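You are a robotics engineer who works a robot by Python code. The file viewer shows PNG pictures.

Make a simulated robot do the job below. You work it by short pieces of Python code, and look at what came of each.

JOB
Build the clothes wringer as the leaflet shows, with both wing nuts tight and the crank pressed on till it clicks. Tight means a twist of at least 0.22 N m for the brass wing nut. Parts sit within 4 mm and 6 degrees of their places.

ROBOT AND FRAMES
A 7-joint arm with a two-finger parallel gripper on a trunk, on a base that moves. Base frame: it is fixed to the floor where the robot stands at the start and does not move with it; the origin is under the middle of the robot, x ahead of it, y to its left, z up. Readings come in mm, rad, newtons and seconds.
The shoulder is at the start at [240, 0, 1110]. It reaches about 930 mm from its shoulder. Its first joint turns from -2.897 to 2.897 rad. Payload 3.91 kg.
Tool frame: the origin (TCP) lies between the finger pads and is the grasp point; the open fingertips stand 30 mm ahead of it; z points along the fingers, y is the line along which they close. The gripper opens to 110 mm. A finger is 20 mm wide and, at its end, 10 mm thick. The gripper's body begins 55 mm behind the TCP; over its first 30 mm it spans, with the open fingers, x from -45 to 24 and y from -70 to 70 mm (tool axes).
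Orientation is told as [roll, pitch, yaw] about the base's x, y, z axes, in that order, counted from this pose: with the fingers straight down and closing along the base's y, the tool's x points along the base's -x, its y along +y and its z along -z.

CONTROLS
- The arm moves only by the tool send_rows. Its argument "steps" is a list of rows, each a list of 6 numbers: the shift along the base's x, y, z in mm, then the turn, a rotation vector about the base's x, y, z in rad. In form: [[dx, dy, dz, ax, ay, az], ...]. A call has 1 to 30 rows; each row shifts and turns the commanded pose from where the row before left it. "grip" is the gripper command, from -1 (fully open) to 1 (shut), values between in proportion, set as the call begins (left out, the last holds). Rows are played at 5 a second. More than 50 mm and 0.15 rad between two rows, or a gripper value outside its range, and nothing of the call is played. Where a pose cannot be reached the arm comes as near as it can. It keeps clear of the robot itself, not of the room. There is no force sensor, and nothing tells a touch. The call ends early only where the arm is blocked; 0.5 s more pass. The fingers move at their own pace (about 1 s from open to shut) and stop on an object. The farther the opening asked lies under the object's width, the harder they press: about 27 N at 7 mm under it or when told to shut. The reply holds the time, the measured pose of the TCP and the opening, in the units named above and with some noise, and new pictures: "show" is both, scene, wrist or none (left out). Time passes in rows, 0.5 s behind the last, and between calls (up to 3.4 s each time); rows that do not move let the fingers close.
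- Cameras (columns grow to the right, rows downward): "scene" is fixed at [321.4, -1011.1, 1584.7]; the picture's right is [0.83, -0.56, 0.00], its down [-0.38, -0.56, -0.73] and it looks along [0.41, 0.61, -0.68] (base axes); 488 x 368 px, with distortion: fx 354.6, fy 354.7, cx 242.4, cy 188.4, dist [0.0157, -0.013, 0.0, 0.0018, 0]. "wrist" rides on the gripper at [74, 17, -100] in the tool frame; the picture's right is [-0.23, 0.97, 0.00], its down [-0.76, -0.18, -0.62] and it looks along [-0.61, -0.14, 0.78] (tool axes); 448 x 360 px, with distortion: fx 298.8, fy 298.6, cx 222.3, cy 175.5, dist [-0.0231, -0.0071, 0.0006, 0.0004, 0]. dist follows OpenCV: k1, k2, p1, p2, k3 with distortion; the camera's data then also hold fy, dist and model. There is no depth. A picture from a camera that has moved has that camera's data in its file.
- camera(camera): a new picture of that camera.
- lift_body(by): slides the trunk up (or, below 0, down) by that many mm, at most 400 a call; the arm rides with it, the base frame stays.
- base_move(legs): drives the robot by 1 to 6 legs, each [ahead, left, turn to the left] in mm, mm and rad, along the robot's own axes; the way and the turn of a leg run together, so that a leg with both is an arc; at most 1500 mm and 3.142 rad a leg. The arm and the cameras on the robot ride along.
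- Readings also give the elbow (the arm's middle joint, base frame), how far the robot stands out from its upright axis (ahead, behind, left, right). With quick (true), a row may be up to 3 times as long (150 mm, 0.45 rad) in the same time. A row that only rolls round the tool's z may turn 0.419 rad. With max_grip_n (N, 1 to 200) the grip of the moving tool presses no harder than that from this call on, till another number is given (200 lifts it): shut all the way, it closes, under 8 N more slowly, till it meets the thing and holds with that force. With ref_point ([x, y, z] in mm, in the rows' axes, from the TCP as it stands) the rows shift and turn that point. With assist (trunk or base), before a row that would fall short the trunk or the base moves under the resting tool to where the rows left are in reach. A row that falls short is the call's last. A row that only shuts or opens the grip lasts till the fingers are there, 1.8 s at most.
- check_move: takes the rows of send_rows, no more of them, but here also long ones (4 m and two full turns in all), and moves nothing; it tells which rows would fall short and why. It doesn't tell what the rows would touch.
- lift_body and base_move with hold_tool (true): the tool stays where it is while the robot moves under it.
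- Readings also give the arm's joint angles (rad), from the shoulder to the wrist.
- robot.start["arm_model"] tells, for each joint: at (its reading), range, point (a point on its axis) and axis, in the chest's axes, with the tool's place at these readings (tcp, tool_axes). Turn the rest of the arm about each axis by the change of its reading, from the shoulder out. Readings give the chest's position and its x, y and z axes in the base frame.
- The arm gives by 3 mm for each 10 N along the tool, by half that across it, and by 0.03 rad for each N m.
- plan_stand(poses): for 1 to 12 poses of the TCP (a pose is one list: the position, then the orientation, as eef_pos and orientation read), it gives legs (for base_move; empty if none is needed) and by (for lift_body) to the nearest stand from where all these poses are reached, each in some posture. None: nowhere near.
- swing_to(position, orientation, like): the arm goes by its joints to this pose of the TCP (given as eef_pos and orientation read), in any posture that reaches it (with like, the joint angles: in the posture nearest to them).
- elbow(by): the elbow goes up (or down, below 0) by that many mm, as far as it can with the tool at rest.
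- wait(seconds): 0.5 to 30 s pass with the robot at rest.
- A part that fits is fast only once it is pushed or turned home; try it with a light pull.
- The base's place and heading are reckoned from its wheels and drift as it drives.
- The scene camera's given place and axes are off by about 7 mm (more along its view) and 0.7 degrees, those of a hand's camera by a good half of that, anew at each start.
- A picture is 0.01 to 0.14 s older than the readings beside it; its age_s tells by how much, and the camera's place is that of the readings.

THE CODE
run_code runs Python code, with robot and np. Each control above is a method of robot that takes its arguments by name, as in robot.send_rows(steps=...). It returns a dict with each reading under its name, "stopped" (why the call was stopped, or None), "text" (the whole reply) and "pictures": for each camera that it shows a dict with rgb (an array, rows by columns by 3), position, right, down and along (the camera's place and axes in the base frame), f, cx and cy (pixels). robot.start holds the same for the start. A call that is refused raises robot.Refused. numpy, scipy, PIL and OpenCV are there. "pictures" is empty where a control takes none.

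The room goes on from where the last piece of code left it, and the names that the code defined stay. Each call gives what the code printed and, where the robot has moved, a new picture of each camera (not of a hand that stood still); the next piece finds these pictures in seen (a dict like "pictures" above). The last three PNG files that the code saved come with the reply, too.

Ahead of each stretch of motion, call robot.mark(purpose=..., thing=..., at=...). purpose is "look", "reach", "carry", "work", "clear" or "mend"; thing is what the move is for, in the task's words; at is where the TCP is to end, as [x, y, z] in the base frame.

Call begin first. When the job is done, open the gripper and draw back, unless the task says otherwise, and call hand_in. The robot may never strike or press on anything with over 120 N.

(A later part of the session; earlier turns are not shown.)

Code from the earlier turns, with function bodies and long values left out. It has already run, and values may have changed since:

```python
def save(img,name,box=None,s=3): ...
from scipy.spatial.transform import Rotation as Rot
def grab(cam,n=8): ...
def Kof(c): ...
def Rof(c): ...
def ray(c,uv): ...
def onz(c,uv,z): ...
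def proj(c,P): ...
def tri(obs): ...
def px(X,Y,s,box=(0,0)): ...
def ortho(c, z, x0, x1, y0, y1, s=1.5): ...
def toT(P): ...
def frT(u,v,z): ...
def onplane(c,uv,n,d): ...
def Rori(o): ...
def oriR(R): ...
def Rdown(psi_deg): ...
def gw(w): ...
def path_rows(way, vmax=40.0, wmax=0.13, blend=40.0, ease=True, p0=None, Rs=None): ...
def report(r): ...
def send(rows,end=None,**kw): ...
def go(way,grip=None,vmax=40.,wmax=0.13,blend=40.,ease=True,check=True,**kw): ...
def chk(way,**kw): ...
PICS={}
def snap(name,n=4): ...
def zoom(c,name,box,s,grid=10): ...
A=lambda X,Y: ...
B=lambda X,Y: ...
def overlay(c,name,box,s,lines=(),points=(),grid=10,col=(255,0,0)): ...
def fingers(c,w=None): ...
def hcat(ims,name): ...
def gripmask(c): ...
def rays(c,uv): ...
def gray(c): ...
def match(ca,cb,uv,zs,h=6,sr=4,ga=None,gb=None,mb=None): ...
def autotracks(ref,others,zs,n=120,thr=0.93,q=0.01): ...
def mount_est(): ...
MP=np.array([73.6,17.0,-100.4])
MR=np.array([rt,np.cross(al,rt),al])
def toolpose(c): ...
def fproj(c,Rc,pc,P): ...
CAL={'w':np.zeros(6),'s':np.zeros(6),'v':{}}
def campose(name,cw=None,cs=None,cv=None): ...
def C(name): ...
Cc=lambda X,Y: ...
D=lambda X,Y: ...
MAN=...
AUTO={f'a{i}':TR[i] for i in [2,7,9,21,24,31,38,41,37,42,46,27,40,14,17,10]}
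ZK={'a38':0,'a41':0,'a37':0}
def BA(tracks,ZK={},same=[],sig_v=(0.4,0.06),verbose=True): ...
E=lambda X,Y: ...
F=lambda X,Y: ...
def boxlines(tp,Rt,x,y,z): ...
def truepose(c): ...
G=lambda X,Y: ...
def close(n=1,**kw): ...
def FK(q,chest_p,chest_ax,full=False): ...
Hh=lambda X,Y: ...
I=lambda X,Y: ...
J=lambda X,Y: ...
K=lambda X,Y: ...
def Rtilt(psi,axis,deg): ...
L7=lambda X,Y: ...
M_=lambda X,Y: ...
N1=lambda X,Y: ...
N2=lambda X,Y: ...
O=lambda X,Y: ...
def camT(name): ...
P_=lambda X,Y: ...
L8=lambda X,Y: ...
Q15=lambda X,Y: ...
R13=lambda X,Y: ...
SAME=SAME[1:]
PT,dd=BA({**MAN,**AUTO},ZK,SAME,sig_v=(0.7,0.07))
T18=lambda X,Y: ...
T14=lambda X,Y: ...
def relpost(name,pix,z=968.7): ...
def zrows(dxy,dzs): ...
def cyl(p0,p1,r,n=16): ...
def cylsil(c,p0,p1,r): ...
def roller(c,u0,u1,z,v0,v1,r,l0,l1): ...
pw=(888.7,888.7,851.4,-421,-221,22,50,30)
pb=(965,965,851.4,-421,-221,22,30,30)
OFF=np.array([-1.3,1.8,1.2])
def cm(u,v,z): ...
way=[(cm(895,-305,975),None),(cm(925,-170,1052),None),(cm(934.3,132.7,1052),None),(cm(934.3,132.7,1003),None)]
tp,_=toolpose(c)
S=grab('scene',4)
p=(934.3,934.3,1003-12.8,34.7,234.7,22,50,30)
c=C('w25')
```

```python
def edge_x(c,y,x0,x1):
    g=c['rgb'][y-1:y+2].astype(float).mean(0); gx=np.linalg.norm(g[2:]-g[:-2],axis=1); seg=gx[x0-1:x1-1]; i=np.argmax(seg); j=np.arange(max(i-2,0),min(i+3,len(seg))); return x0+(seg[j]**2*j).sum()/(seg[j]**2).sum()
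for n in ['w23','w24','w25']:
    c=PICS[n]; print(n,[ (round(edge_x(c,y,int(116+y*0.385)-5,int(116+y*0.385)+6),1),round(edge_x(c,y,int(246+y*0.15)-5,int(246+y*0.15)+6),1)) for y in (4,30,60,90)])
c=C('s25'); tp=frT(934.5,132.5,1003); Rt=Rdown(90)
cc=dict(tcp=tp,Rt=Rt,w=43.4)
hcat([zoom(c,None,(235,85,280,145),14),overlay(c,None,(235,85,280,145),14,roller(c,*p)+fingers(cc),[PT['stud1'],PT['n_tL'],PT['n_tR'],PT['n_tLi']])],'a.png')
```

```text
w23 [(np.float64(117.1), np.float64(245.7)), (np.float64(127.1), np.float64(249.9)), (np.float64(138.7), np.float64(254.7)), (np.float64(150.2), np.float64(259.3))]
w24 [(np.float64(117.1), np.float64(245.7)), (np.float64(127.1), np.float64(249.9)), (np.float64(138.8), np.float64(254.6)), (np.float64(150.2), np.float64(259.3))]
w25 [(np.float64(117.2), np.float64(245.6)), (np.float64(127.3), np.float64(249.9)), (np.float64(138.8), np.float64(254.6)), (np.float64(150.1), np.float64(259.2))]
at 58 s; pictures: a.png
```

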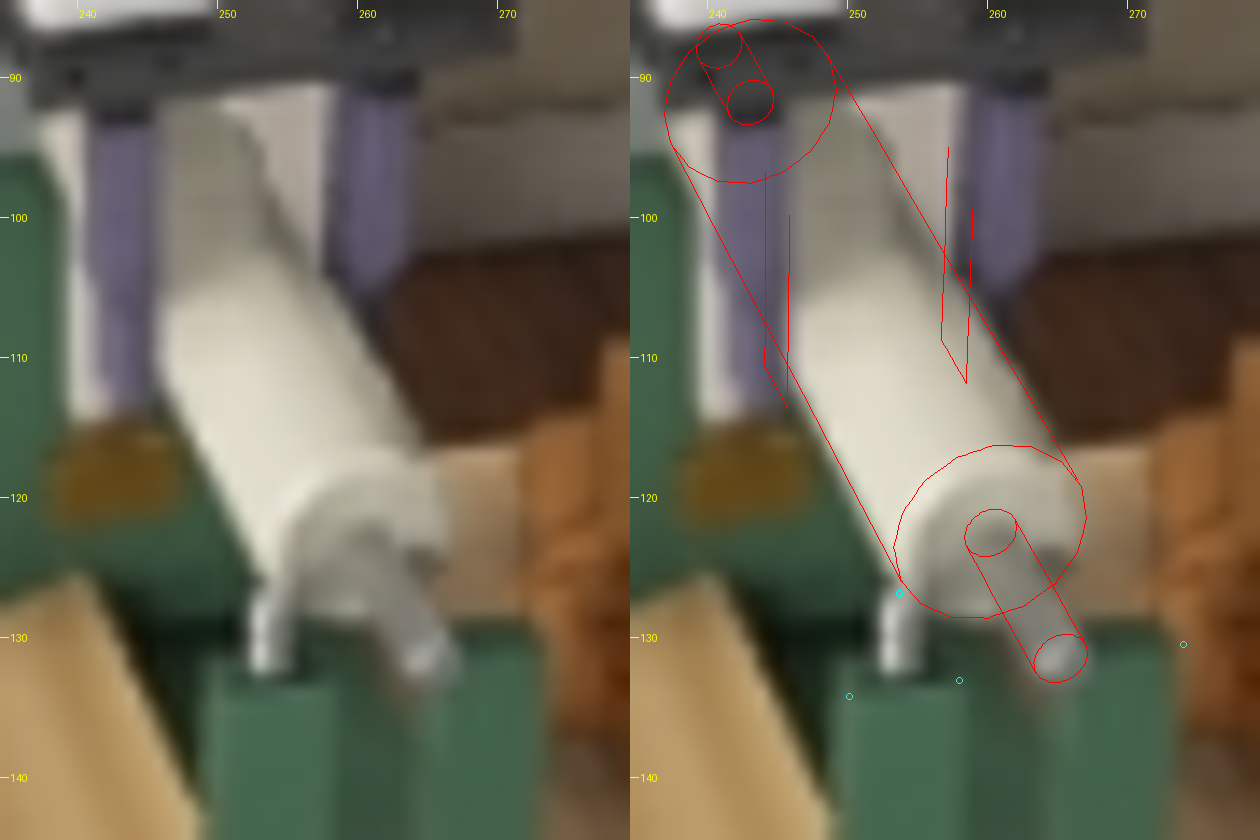

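```python
send(zrows((-0.2,0.3),[-10,-18,-20,-20,-14,-8,-6,-4.2]))
c=snap('w26',2); truepose(c)
S=grab('scene',6);S.pop('all');PICS['s26']=S; c=C('s26'); p=(934.3,934.3,890,34.7,234.7,22,50,30); 
hcat([zoom(c,None,(230,105,290,180),10),overlay(c,None,(230,105,290,180),10,roller(c,*p))],'a.png')
cc=PICS['w26']; print([ (round(edge_x(cc,y,int(116+y*0.385)-5,int(116+y*0.385)+6),1),round(edge_x(cc,y,int(246+y*0.15)-5,int(246+y*0.15)+6),1)) for y in (4,30,60,90)])
```

```text
t 59.3 TCP(T) [934.2 131.7 906.3] err(T) [-1.2  0.5  4.7] roterr [-0.0, 0.23, 0.04] w 43.4 stop None q [-1.131, 1.583, 1.583, 1.457, 1.555, 1.562, 1.236] elbow [ 583.7  218.1 1115.9]
true TCP [936.2 132.5 906.6] minus cmd [0.8 1.3 5. ] rot [-0.08, 0.14, 0.0]
[(np.float64(117.0), np.float64(245.6)), (np.float64(127.0), np.float64(250.0)), (np.float64(138.7), np.float64(254.6)), (np.float64(150.2), np.float64(259.2))]
at 59 s; pictures: scene, wrist, a.png
```

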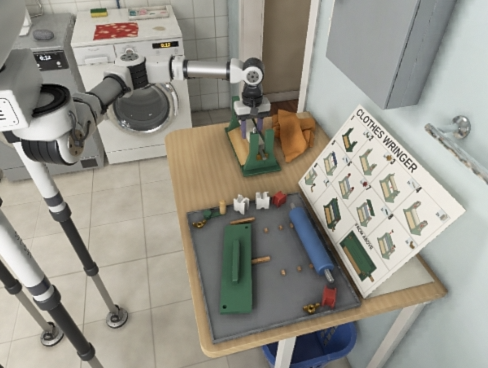

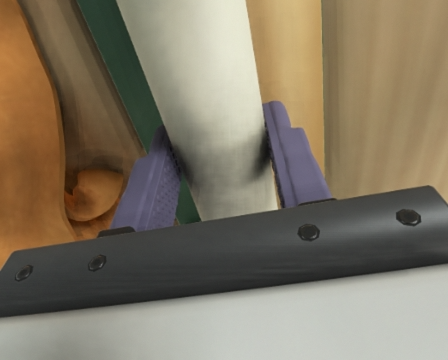

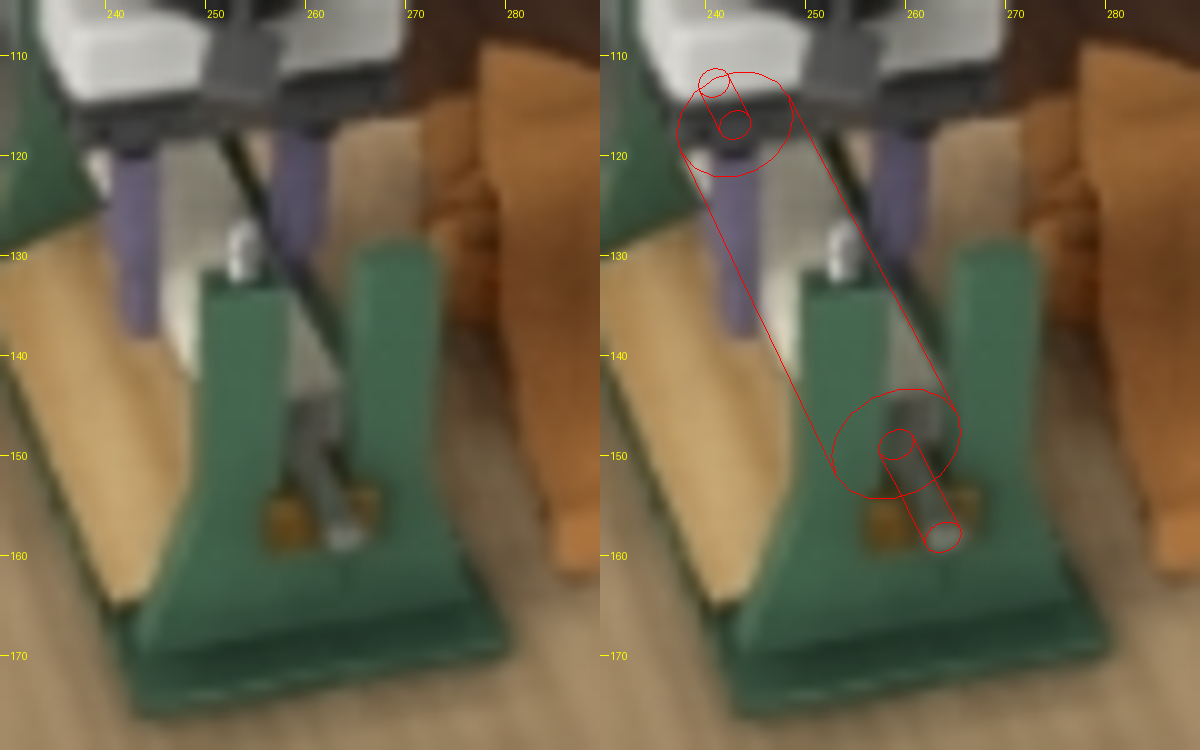

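```python
robot.mark(purpose="clear",thing="white roller",at=[float(x) for x in frT(934,125,1000)])
send([[0,0,2.5,0,0,0]],grip=gw(56))
go([(cm(934.3,131,950),None),(cm(930,95,1035),Rdown(105)),],vmax=36,blend=30)
c=snap('w27',3); truepose(c)
S=grab('scene',6);S.pop('all');PICS['s27']=S; c=C('s27'); p=(934.3,934.3,890,34.7,234.7,22,50,30); 
hcat([zoom(c,None,(225,100,285,180),10),overlay(c,None,(225,100,285,180),10,roller(c,*p))],'a.png')
c=C('w27'); overlay(c,'b.png',(100,0,400,220),4,roller(c,*p))
```

```text
t 60.1 TCP(T) [935.2 132.7 904.9] err(T) [-0.2  1.5  0.8] roterr [-0.0, 0.11, 0.04] w 55.5 stop None q [-1.131, 1.583, 1.585, 1.459, 1.555, 1.559, 1.236] elbow [ 582.   218.9 1115.6]
t 61.7 TCP(T) [ 930.    93.9 1035. ] err(T) [-1.3  0.7  1.2] roterr [0.21, -0.12, -0.29] w 55.5 stop None q [-1.098, 1.763, 1.447, 1.48, 1.391, 1.709, 0.899] elbow [ 590.7  204.4 1183.9]
true TCP [ 929.7   95.  1036.4] minus cmd [-1.6  1.8  2.6] rot [0.17, -0.08, -0.28]
at 62 s; pictures: scene, wrist, a.png, b.png
```

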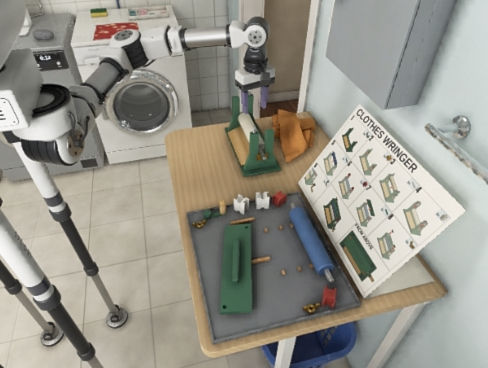

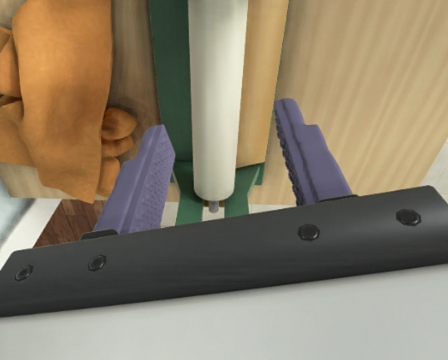

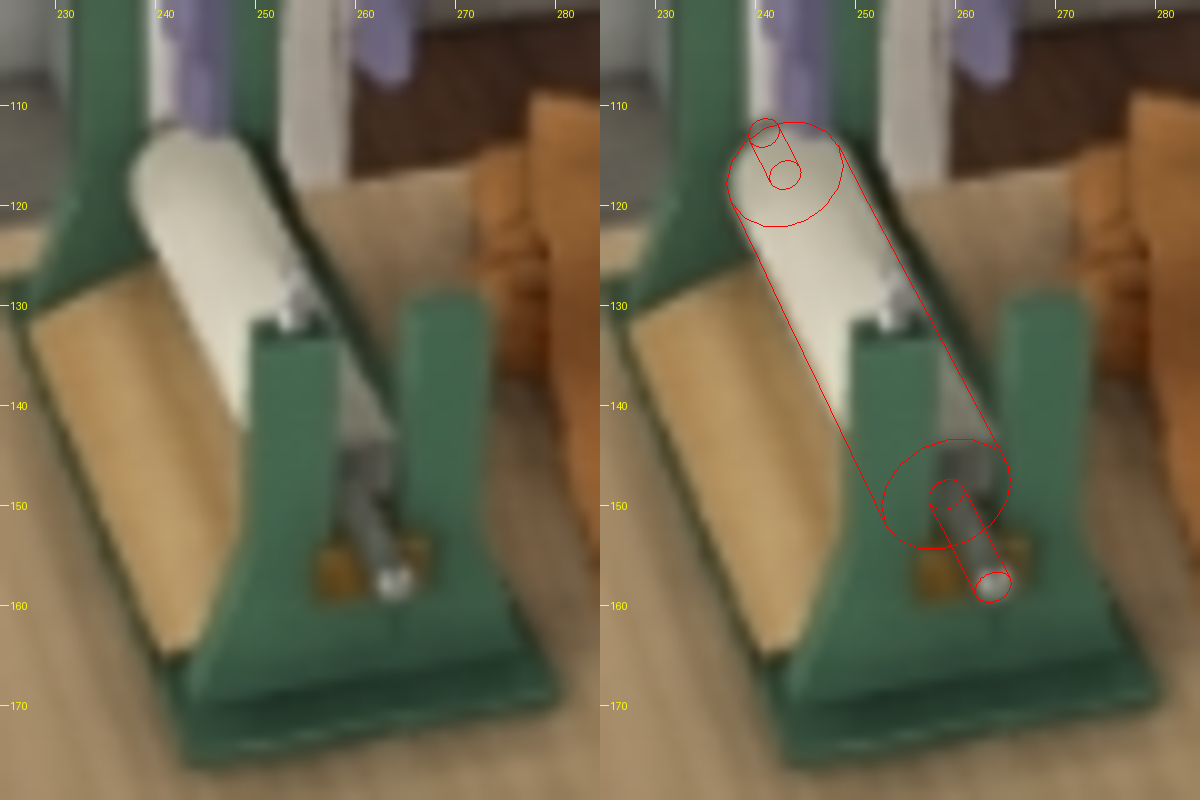

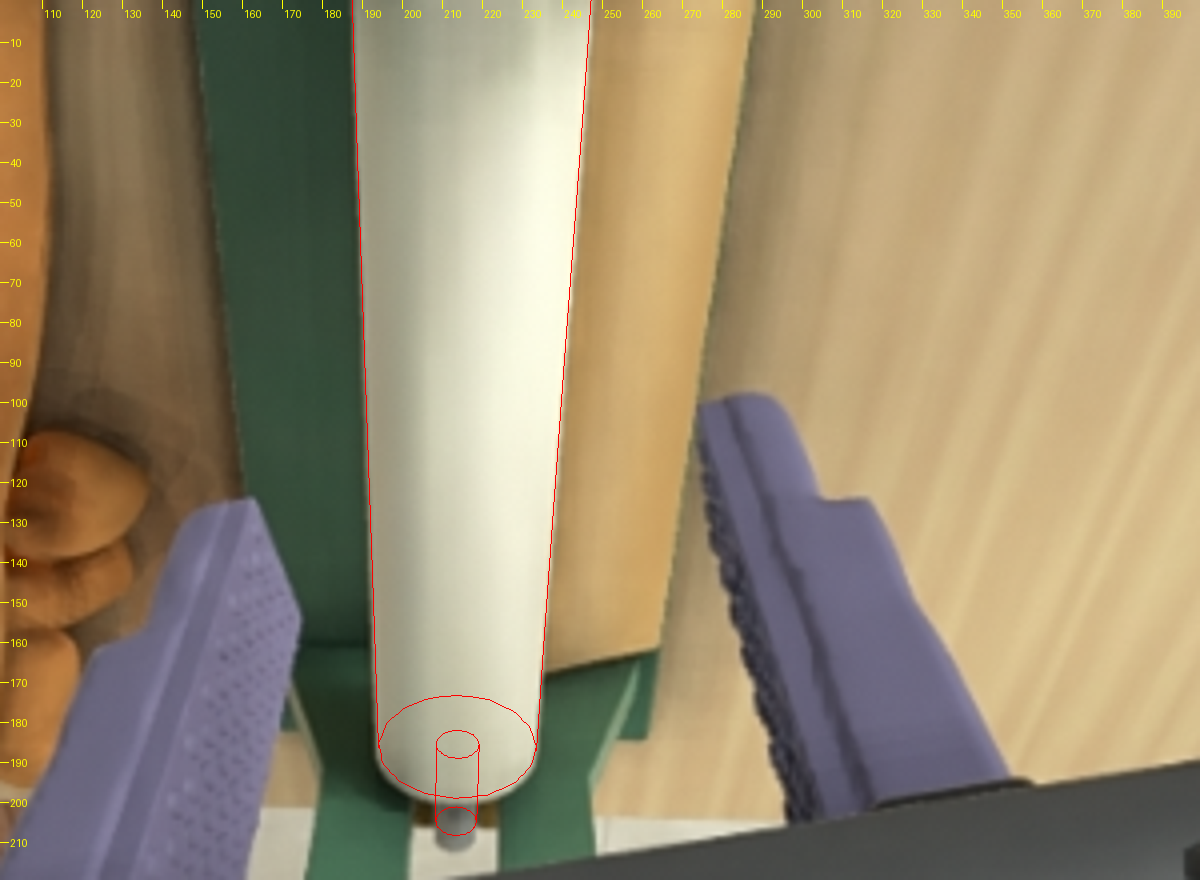

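```python
FU,FV0,FV1=934.3,19.9,249.5
def tbox(u0,u1,v0,v1,z0,z1):
    L=[]
    for z in (z0,z1): L.append([frT(*p,z) for p in [(u0,v0),(u1,v0),(u1,v1),(u0,v1),(u0,v0)]])
    for u in (u0,u1):
        for v in (v0,v1): L.append([frT(u,v,z0),frT(u,v,z1)])
    return L
def frame_lines(c):
    L=[]
    for v,su in ((FV0,-25),(FV1,25)):
        L+=tbox(FU-38,FU-12.3,v-7.7,v+7.7,900,968.7)+tbox(FU+12.3,FU+38,v-7.7,v+7.7,900,968.7)+cylsil(c,frT(FU+su,v,968.7),frT(FU+su,v,988.3),4)
    L+=tbox(FU-64,FU+64,-10.3,279.7,825,832.4)
    return L
def brass(z0=869.9,h=20):
    L=[]
    for v in (FV0,FV1): L+=tbox(FU-18,FU+18,v-12.6,v+12.6,z0,z0+h)
    return L
c=C('w27'); hcat([zoom(c,None,(165,150,265,225),7),overlay(c,None,(165,150,265,225),7,frame_lines(c)+brass())],'a.png')
c=C('s21'); overlay(c,'b.png',(218,85,290,180),11,frame_lines(c)+brass())
c=C('w14'); a=overlay(c,None,(180,20,260,150),8,frame_lines(c)+brass()); c=C('w21'); hcat([a,overlay(c,None,(180,20,260,150),8,frame_lines(c)+brass())],'c.png')
```

```text
at 62 s; pictures: a.png, b.png, c.png
```

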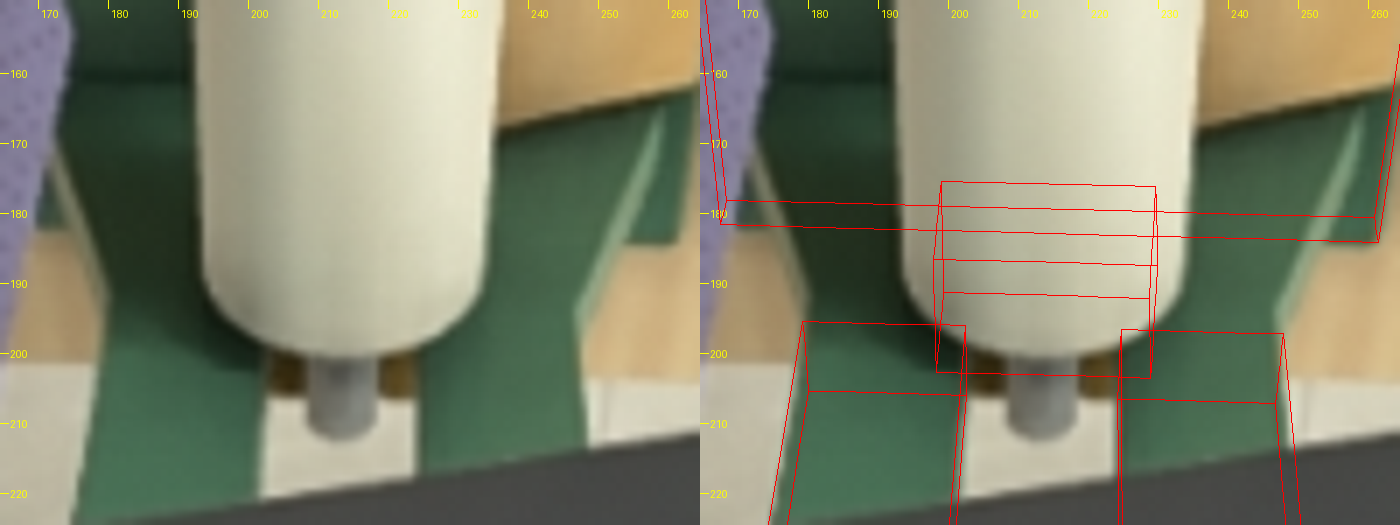

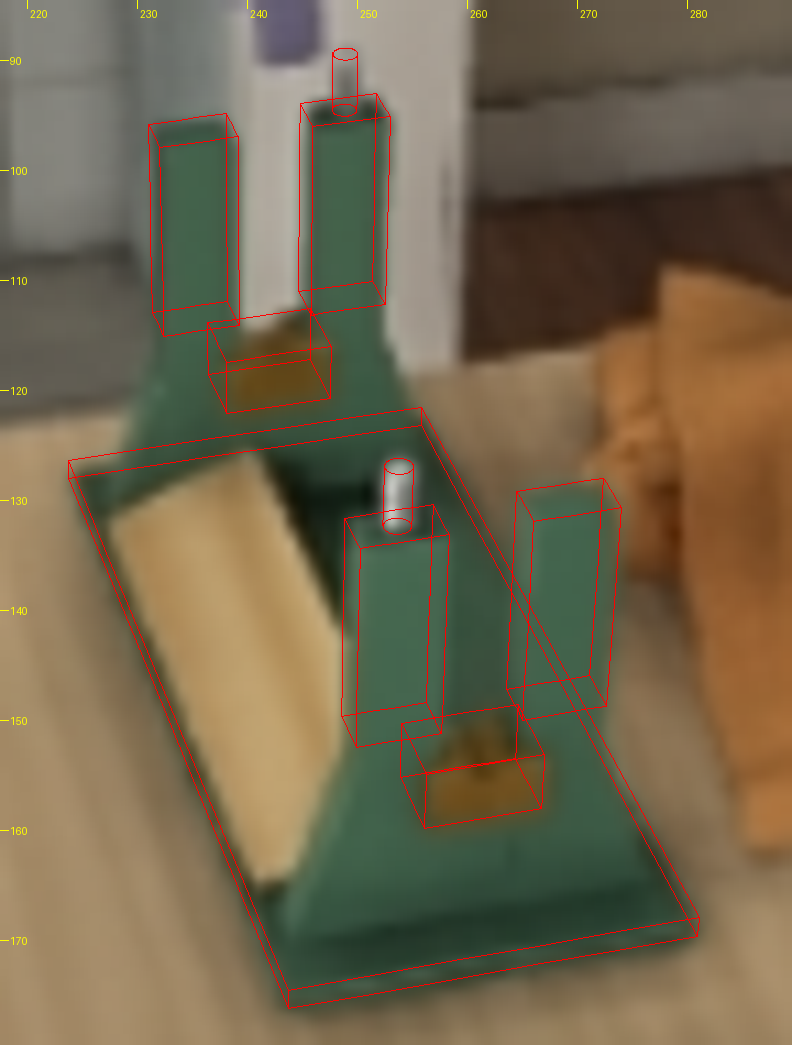

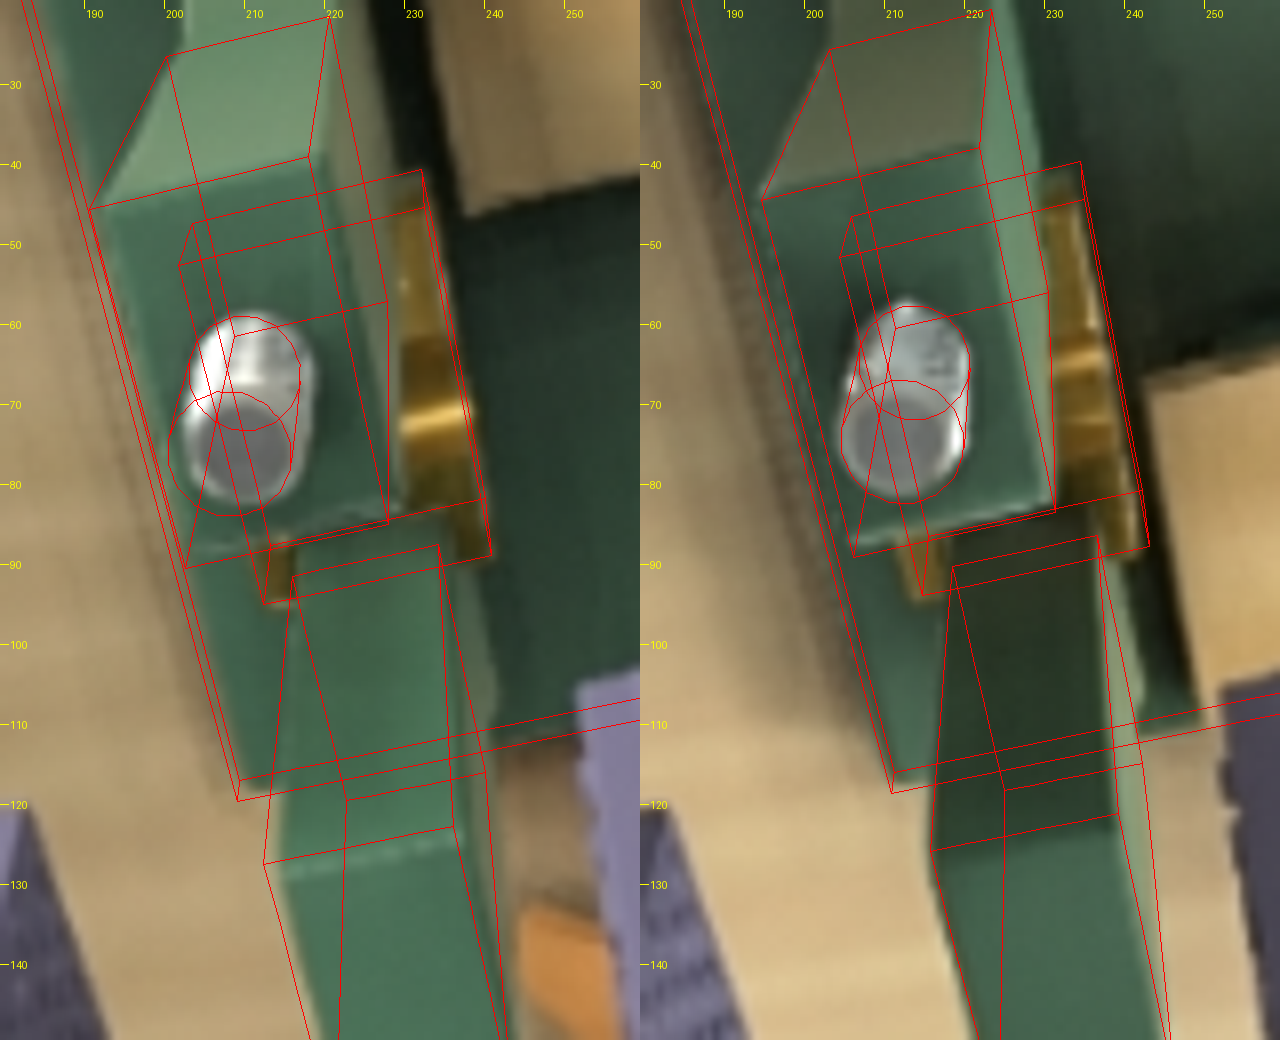

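```python
robot.mark(purpose="reach",thing="white block",at=[float(x) for x in frT(886.2,-153.4,885)])
way=[(cm(905,-60,1038),Rdown(140)),(cm(886.2,-153.4,985),Rdown(169.7)),(cm(886.2,-153.4,940),None)]
go(way,grip=gw(38),blend=50,vmax=40,wmax=0.145)
c=snap('w28'); truepose(c); zoom(c,'a.png',(140,0,360,215),5)
```

```text
t 64.2 TCP(T) [ 885.8 -153.6  938.7] err(T) [-1.7  1.6 -0.1] roterr [0.1, 0.22, -0.08] w 37.4 stop None q [-0.794, 1.772, 1.635, 1.827, 1.391, 1.461, -0.841] elbow [ 670.8  133.8 1179.3]
true TCP [ 886.5 -155.2  940.5] minus cmd [-1.  -0.   1.7] rot [0.04, 0.16, -0.15]
at 64 s; pictures: scene, wrist, a.png
```

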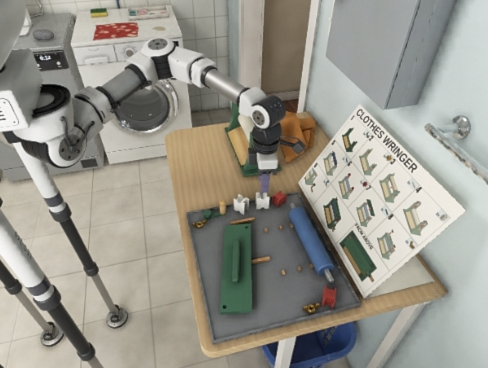

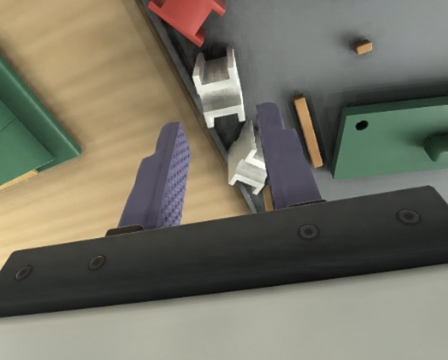

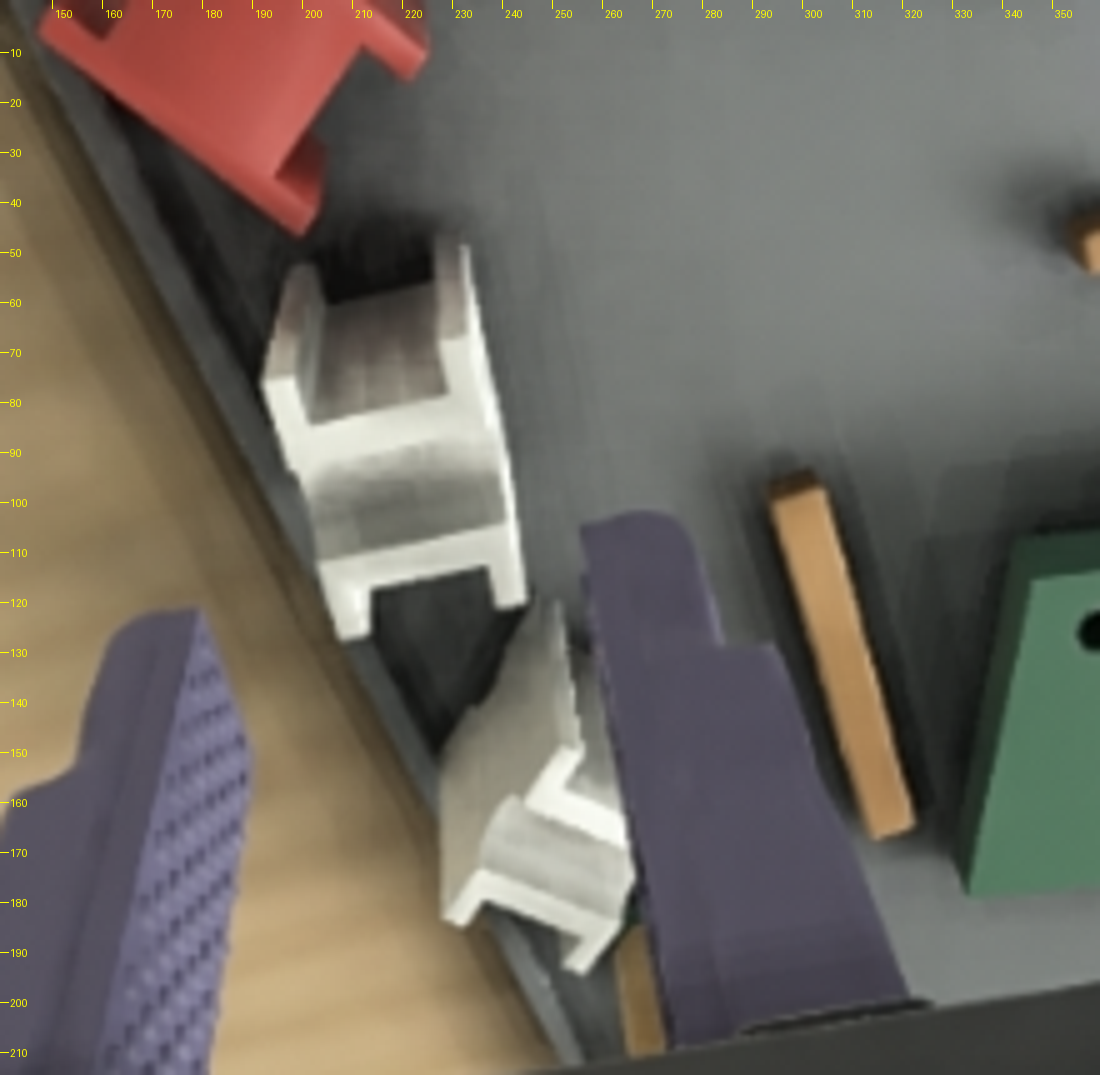

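```python
W28=lambda X,Y:px(X,Y,5,(140,0)); w28=PICS['w28']
MAN['w2_a']['w28']=W28(528,603); MAN['w2_b']['w28']=W28(338,641); MAN['w2_c']['w28']=W28(263,379); MAN['w2_d']['w28']=W28(474,336)
MAN['r2_a']['w28']=W28(413,83); MAN['hole2']['w28']=(360.7,125.2); MAN['barc3']['w28']=W28(1033,580)
MAN['r2_b']=dict(w10=N1(268,436),w28=W28(303,238)); MAN['r2_c']=dict(w10=N1(455,588),w28=W28(65,35))
MAN['w1_a']=dict(w28=W28(563,746),w6=px(497,127,3))
PT,dd=BA({**MAN,**AUTO},ZK,SAME,sig_v=(0.8,0.07),verbose=False); print(dd['w28'],CAL['w'],CAL['v']['w28'])
for k in ['w2_a','w2_b','w2_c','w2_d','r2_a','r2_b','r2_c','w1_a','hole2','barc3','stud1','n_sbL','b2_a']: print(k,toT(PT[k]))
tp,Rt=camT('w28'); print(toT(tp),toT(tp-w28['cmd_p']))
c=C('w28'); z=PT['w2_a'][2]
print([toT(onz(c,W28(*q),z)) for q in [(563,746),(441,912),(583,975),(460,926)]])
zoom(PICS['w6'],'a.png',(130,0,210,60),12)
```

```text
{'hole2': [0.1, 0.1], 'barc3': [-0.2, -0.1], 'w2_a': [-0.3, -0.2], 'w2_b': [0.5, 0.6], 'w2_c': [0.1, 0.3], 'w2_d': [0.0, -0.1], 'r2_a': [0.2, -0.0], 'r2_b': [-0.1, -0.1], 'r2_c': [-0.2, -0.2], 'w1_a': [0.1, 0.0]} [ 1.   1.1 -6.8  0.2 -0.   0.3] [-0.3  0.3 -0.6  0.   0.   0. ]
w2_a [ 866.4 -163.   871.9]
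w2_b [ 870.3 -137.9  871.9]
w2_c [ 906.5 -144.7  871.9]
w2_d [ 901.6 -169.8  872.2]
r2_a [ 927.5 -173.2  862.8]
r2_b [ 917.3 -154.5  862.7]
r2_c [ 947.1 -139.1  859.6]
w1_a [ 843.5 -159.9  872.5]
hole2 [ 814.3 -239.3  847. ]
barc3 [ 828.3 -229.7  848.6]
stud1 [909.1  19.8 988.4]
n_sbL [921.8  11.2 870. ]
b2_a [ 783.3 -509.1  849.4]
[ 886.8 -155.   941.2] [-0.7  0.2  2.4]
[array([ 843.1, -159.7,  871.9]), array([ 821.7, -132.1,  871.9]), array([ 800.6, -147.8,  871.9]), array([ 817.9, -133.7,  871.9])]
at 64 s; pictures: a.png
```

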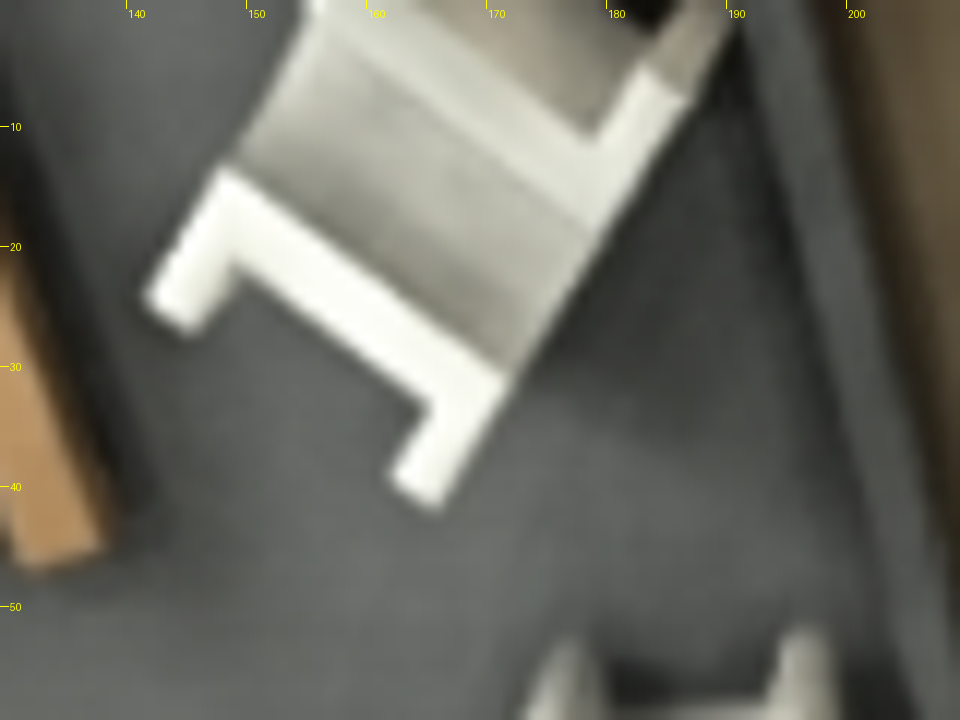

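```python
go([((886.9,-154.3,882.3),Rdown(169.6))],vmax=20)
close(1)
c=snap('w29',2); truepose(c); a=zoom(c,None,(160,50,290,200),5)
robot.mark(purpose="carry",thing="white block",at=[float(x) for x in frT(934.3,249.5,949)])
way=[((886.9,-154.3,975),None),((905,-50,1075),Rdown(175)),((935,225,1075),Rdown(180)),(cm(934.3,249.7,1042),None)]
go(way,blend=45,vmax=40)
c=snap('w30',3); truepose(c); hcat([a,zoom(c,None,(160,10,290,200),5)],'a.png')
```

```text
t 65.5 TCP(T) [ 886.4 -152.6  883.3] err(T) [-0.5  1.7  1. ] roterr [0.1, 0.21, -0.09] w 37.4 stop None q [-0.784, 1.703, 1.728, 1.831, 1.48, 1.388, -0.853] elbow [ 676.2  133.3 1151.4]
t 66.3 TCP(T) [ 886.  -152.5  883.6] err(T) [-0.9  1.8  1.3] roterr [0.08, 0.1, -0.09] w 24.9 stop None q [-0.784, 1.703, 1.728, 1.833, 1.48, 1.388, -0.853] elbow [ 676.2  133.3 1151.4]
true TCP [ 885.5 -153.9  883.1] minus cmd [-1.4  0.4  0.8] rot [0.11, 0.11, -0.13]
t 69.7 TCP(T) [ 934.5  249.  1040.6] err(T) [-1.1  1.1 -0.2] roterr [-0.23, 0.12, -0.29] w 24.8 stop None q [-1.129, 1.803, 1.545, 1.086, 1.372, 1.703, 0.023] elbow [ 580.2  209.3 1196. ]
true TCP [ 936.3  249.6 1043.7] minus cmd [0.7 1.7 2.9] rot [-0.27, 0.04, -0.24]
at 70 s; pictures: scene, wrist, a.png
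```

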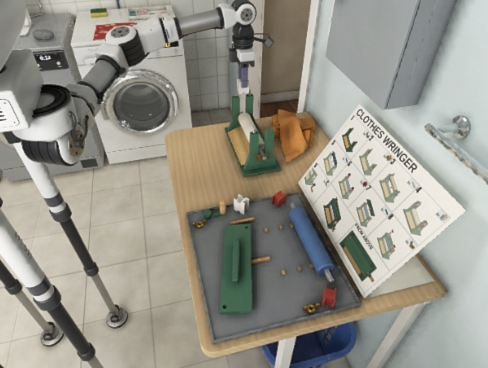

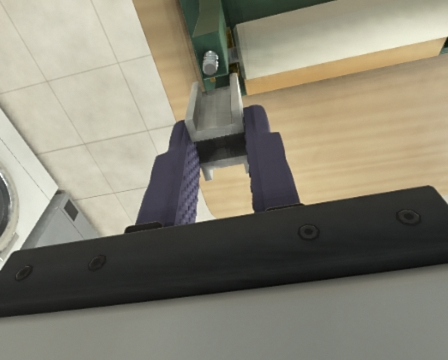

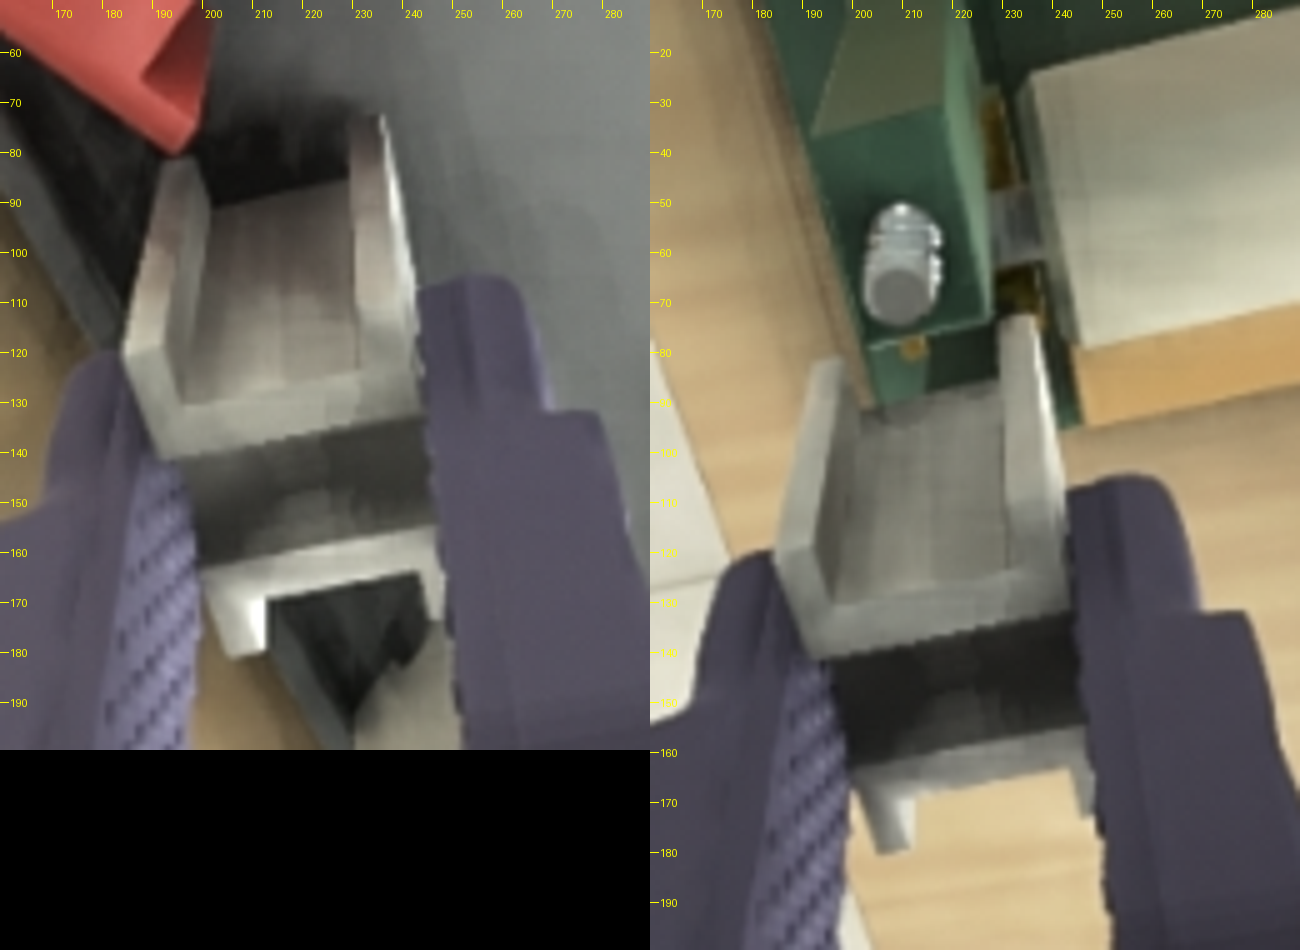

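```python
def CC(name,wt=(0.6,0.2,0.2)):
    c0=PICS[name]; tp,Rt=toolpose(c0)
    p=wt[0]*(c0['cmd_p']+frT(*OFF))+wt[1]*tp+wt[2]*c0['tcp']
    Rt=Rot.from_matrix([Rt,c0['Rt']]).mean().as_matrix()
    Rm=Rot.from_rotvec(np.radians(CAL['w'][3:])).as_matrix()@MR; pm=MP+MR.T@CAL['w'][:3]
    R=Rm@Rt.T; c=dict(c0); c.update(position=p+Rt@pm,right=R[0],down=R[1],along=R[2],tcp=p,Rt=Rt); return c
c=CC('w30'); X30=lambda X,Y:px(X-650,Y,5,(160,10)); t=toT(c['tcp']); print(t)
print('post',[toT(onz(c,X30(*q),968.7))[:2] for q in [(811,135),(940,103),(993,312),(866,350)]])
print('bottom',[toT(onz(c,X30(*q),t[2]-54.8))[:2] for q in [(858,415),(1000,378),(840,358),(1000,316),(816,362),(1032,312)]])
print('top',[toT(onz(c,X30(*q),t[2]-11.3))[:2] for q in [(775,550),(813,541),(832,604),(1010,566),(912,792),(1069,768),(878,855),(912,850)]])
zoom(c,'a.png',(175,20,255,130),10)
```

```text
[ 934.8  249.5 1042.1]
post [array([972.7, 257.3]), array([972.6, 242.4]), array([948.3, 241.7]), array([947.2, 257.9])]
bottom [array([946.8, 258. ]), array([947.3, 241.4]), array([953.6, 258.2]), array([954.2, 239.9]), array([953.8, 260.9]), array([953.8, 236.5])]
top [array([953.9, 261.2]), array([953.9, 257.7]), array([947.5, 257.8]), array([947.6, 241.4]), array([925.2, 256.1]), array([924.5, 240.4]), array([918.1, 261.5]), array([917.9, 258. ])]
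at 70 s; pictures: a.png
```

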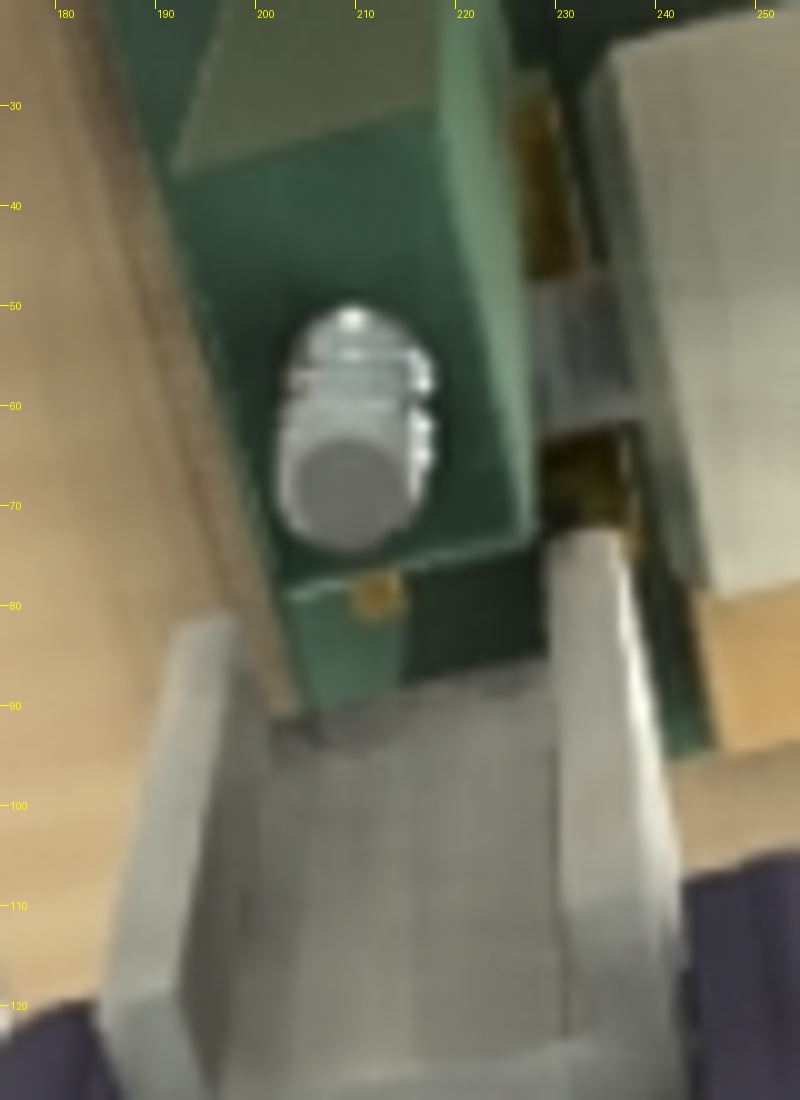

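```python
send(zrows((-1.3,0.7),[-7,-7,-5,-5,-6]))
c=snap('w31',2); truepose(c); zoom(c,'a.png',(160,20,280,190),6)
```

```text
t 71.2 TCP(T) [ 932.9  248.6 1011.2] err(T) [-1.4 -0.   0.4] roterr [-0.23, 0.06, -0.29] w 24.8 stop None q [-1.147, 1.766, 1.566, 1.127, 1.393, 1.66, 0.005] elbow [ 573.8  212.9 1176. ]
true TCP [ 931.9  249.2 1012.8] minus cmd [-2.4  0.6  2. ] rot [-0.18, 0.06, -0.21]
at 71 s; pictures: scene, wrist, a.png
```

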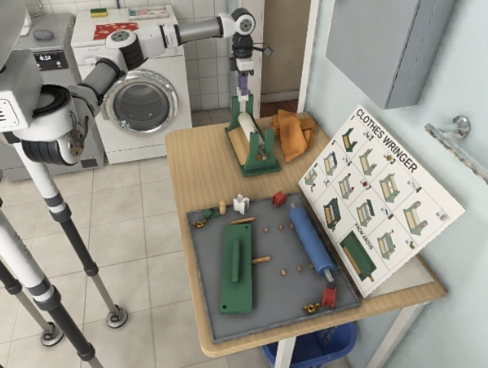

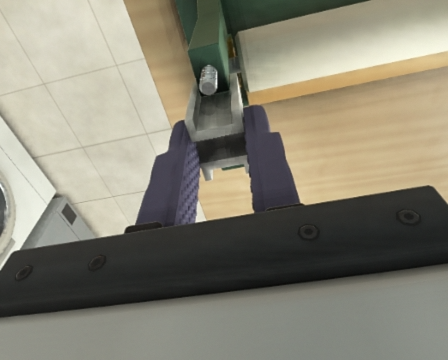

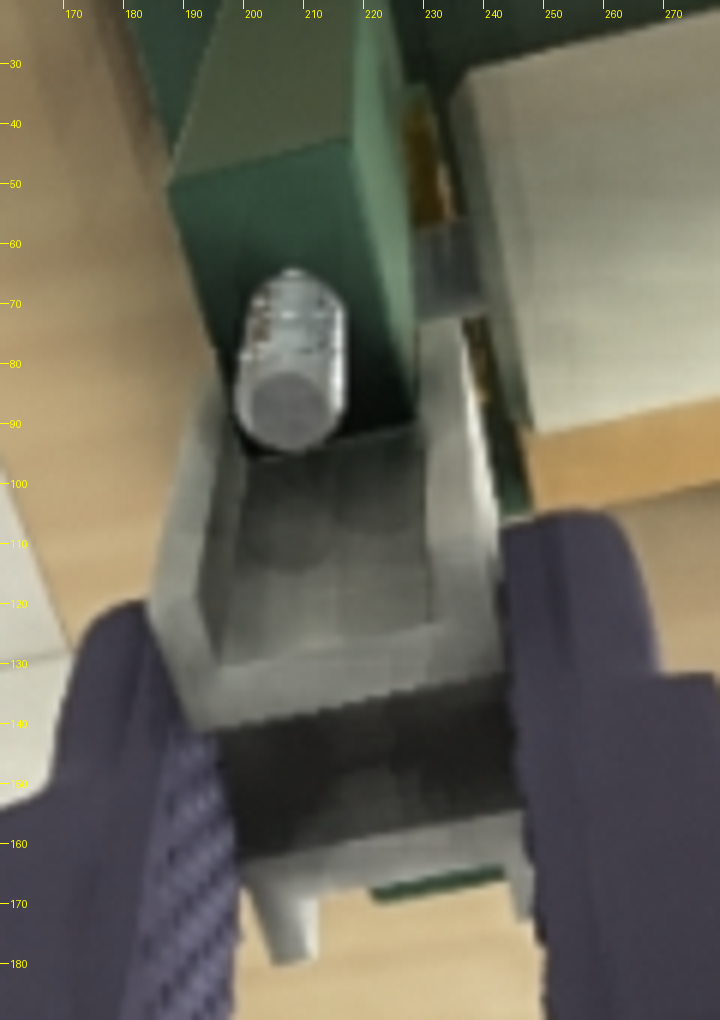

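```python
send(zrows((0,0),[-12,-18,-16,-10,-6,-3.6]))
c=snap('w32',2); truepose(c); zoom(c,'a.png',(140,20,300,230),5)
```

```text
t 72.7 TCP(T) [934.3 249.5 947.9] err(T) [-0.   0.9  2.7] roterr [-0.23, 0.06, -0.29] w 24.8 stop None q [-1.161, 1.684, 1.62, 1.171, 1.443, 1.571, -0.012] elbow [ 572.8  221.  1150.1]
true TCP [934.5 249.1 948.7] minus cmd [0.2 0.5 3.5] rot [-0.12, 0.0, -0.33]
at 73 s; pictures: scene, wrist, a.png
```

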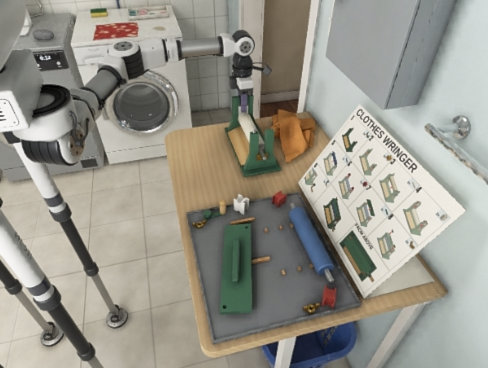

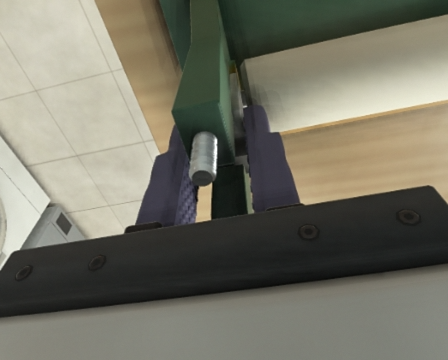

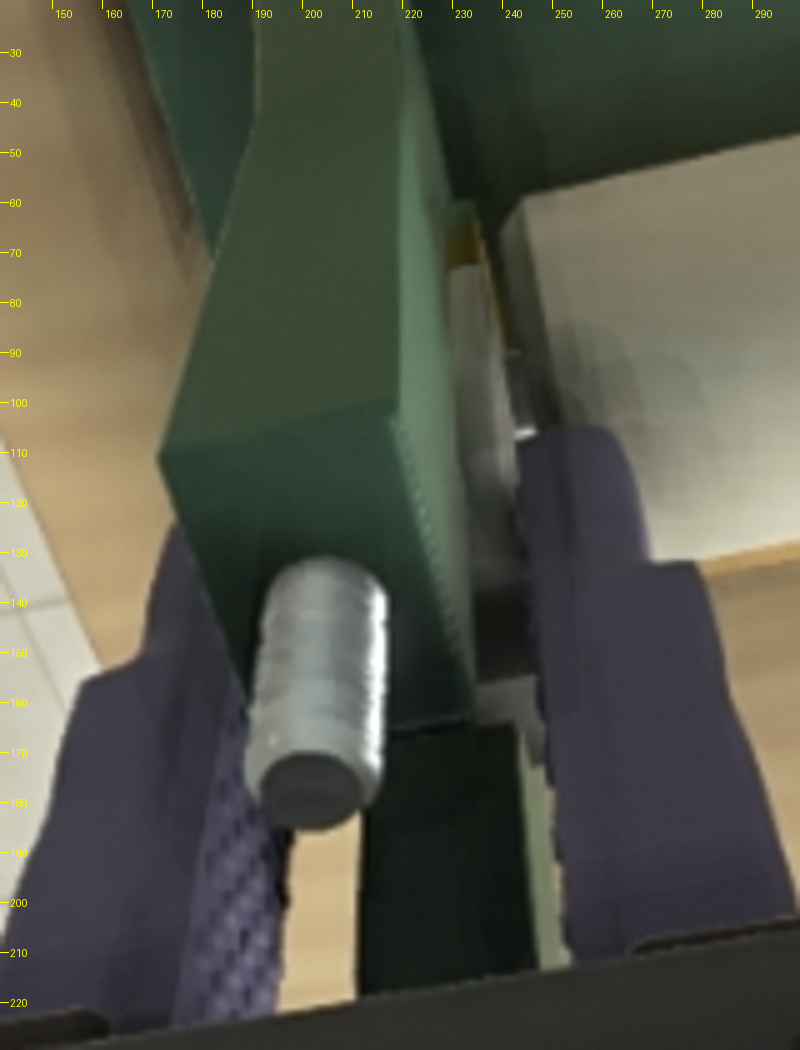

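```python
robot.mark(purpose="clear",thing="white block",at=[float(x) for x in frT(934,249,1030)])
send([[0,0,1.5,0,0,0]],grip=gw(36))
robot.mark(purpose="reach",thing="second white block",at=[float(x) for x in frT(822,-153.8,884)])
way=[((934.3,248.6,1050),None),(cm(860,20,1040),Rdown(150)),(cm(822,-153.8,985),Rdown(128)),(cm(822,-153.8,938),None)]
go(way,blend=38,vmax=40,wmax=0.145)
c=snap('w33'); truepose(c); zoom(c,'a.png',(140,0,360,215),5)
S=grab('scene',6);S.pop('all');PICS['s33']=S; zoom(S,'b.png',(218,85,290,180),10)
```

```text
t 73.5 TCP(T) [934.2 249.3 947.7] err(T) [-0.1  0.7  1. ] roterr [-0.11, 0.06, -0.01] w 35.6 stop None q [-1.161, 1.686, 1.62, 1.173, 1.445, 1.571, -0.017] elbow [ 572.8  221.  1150.1]
t 77.1 TCP(T) [ 822.3 -155.   938.8] err(T) [-1.   0.6  2. ] roterr [0.26, 0.13, -0.03] w 35.6 stop None q [-0.89, 1.726, 1.578, 2.054, 1.433, 1.497, -0.258] elbow [ 648.9  160.3 1168.4]
true TCP [ 822.3 -155.9  939.2] minus cmd [-1.  -0.3  2.4] rot [0.19, 0.27, -0.07]
at 77 s; pictures: scene, wrist, a.png, b.png
```

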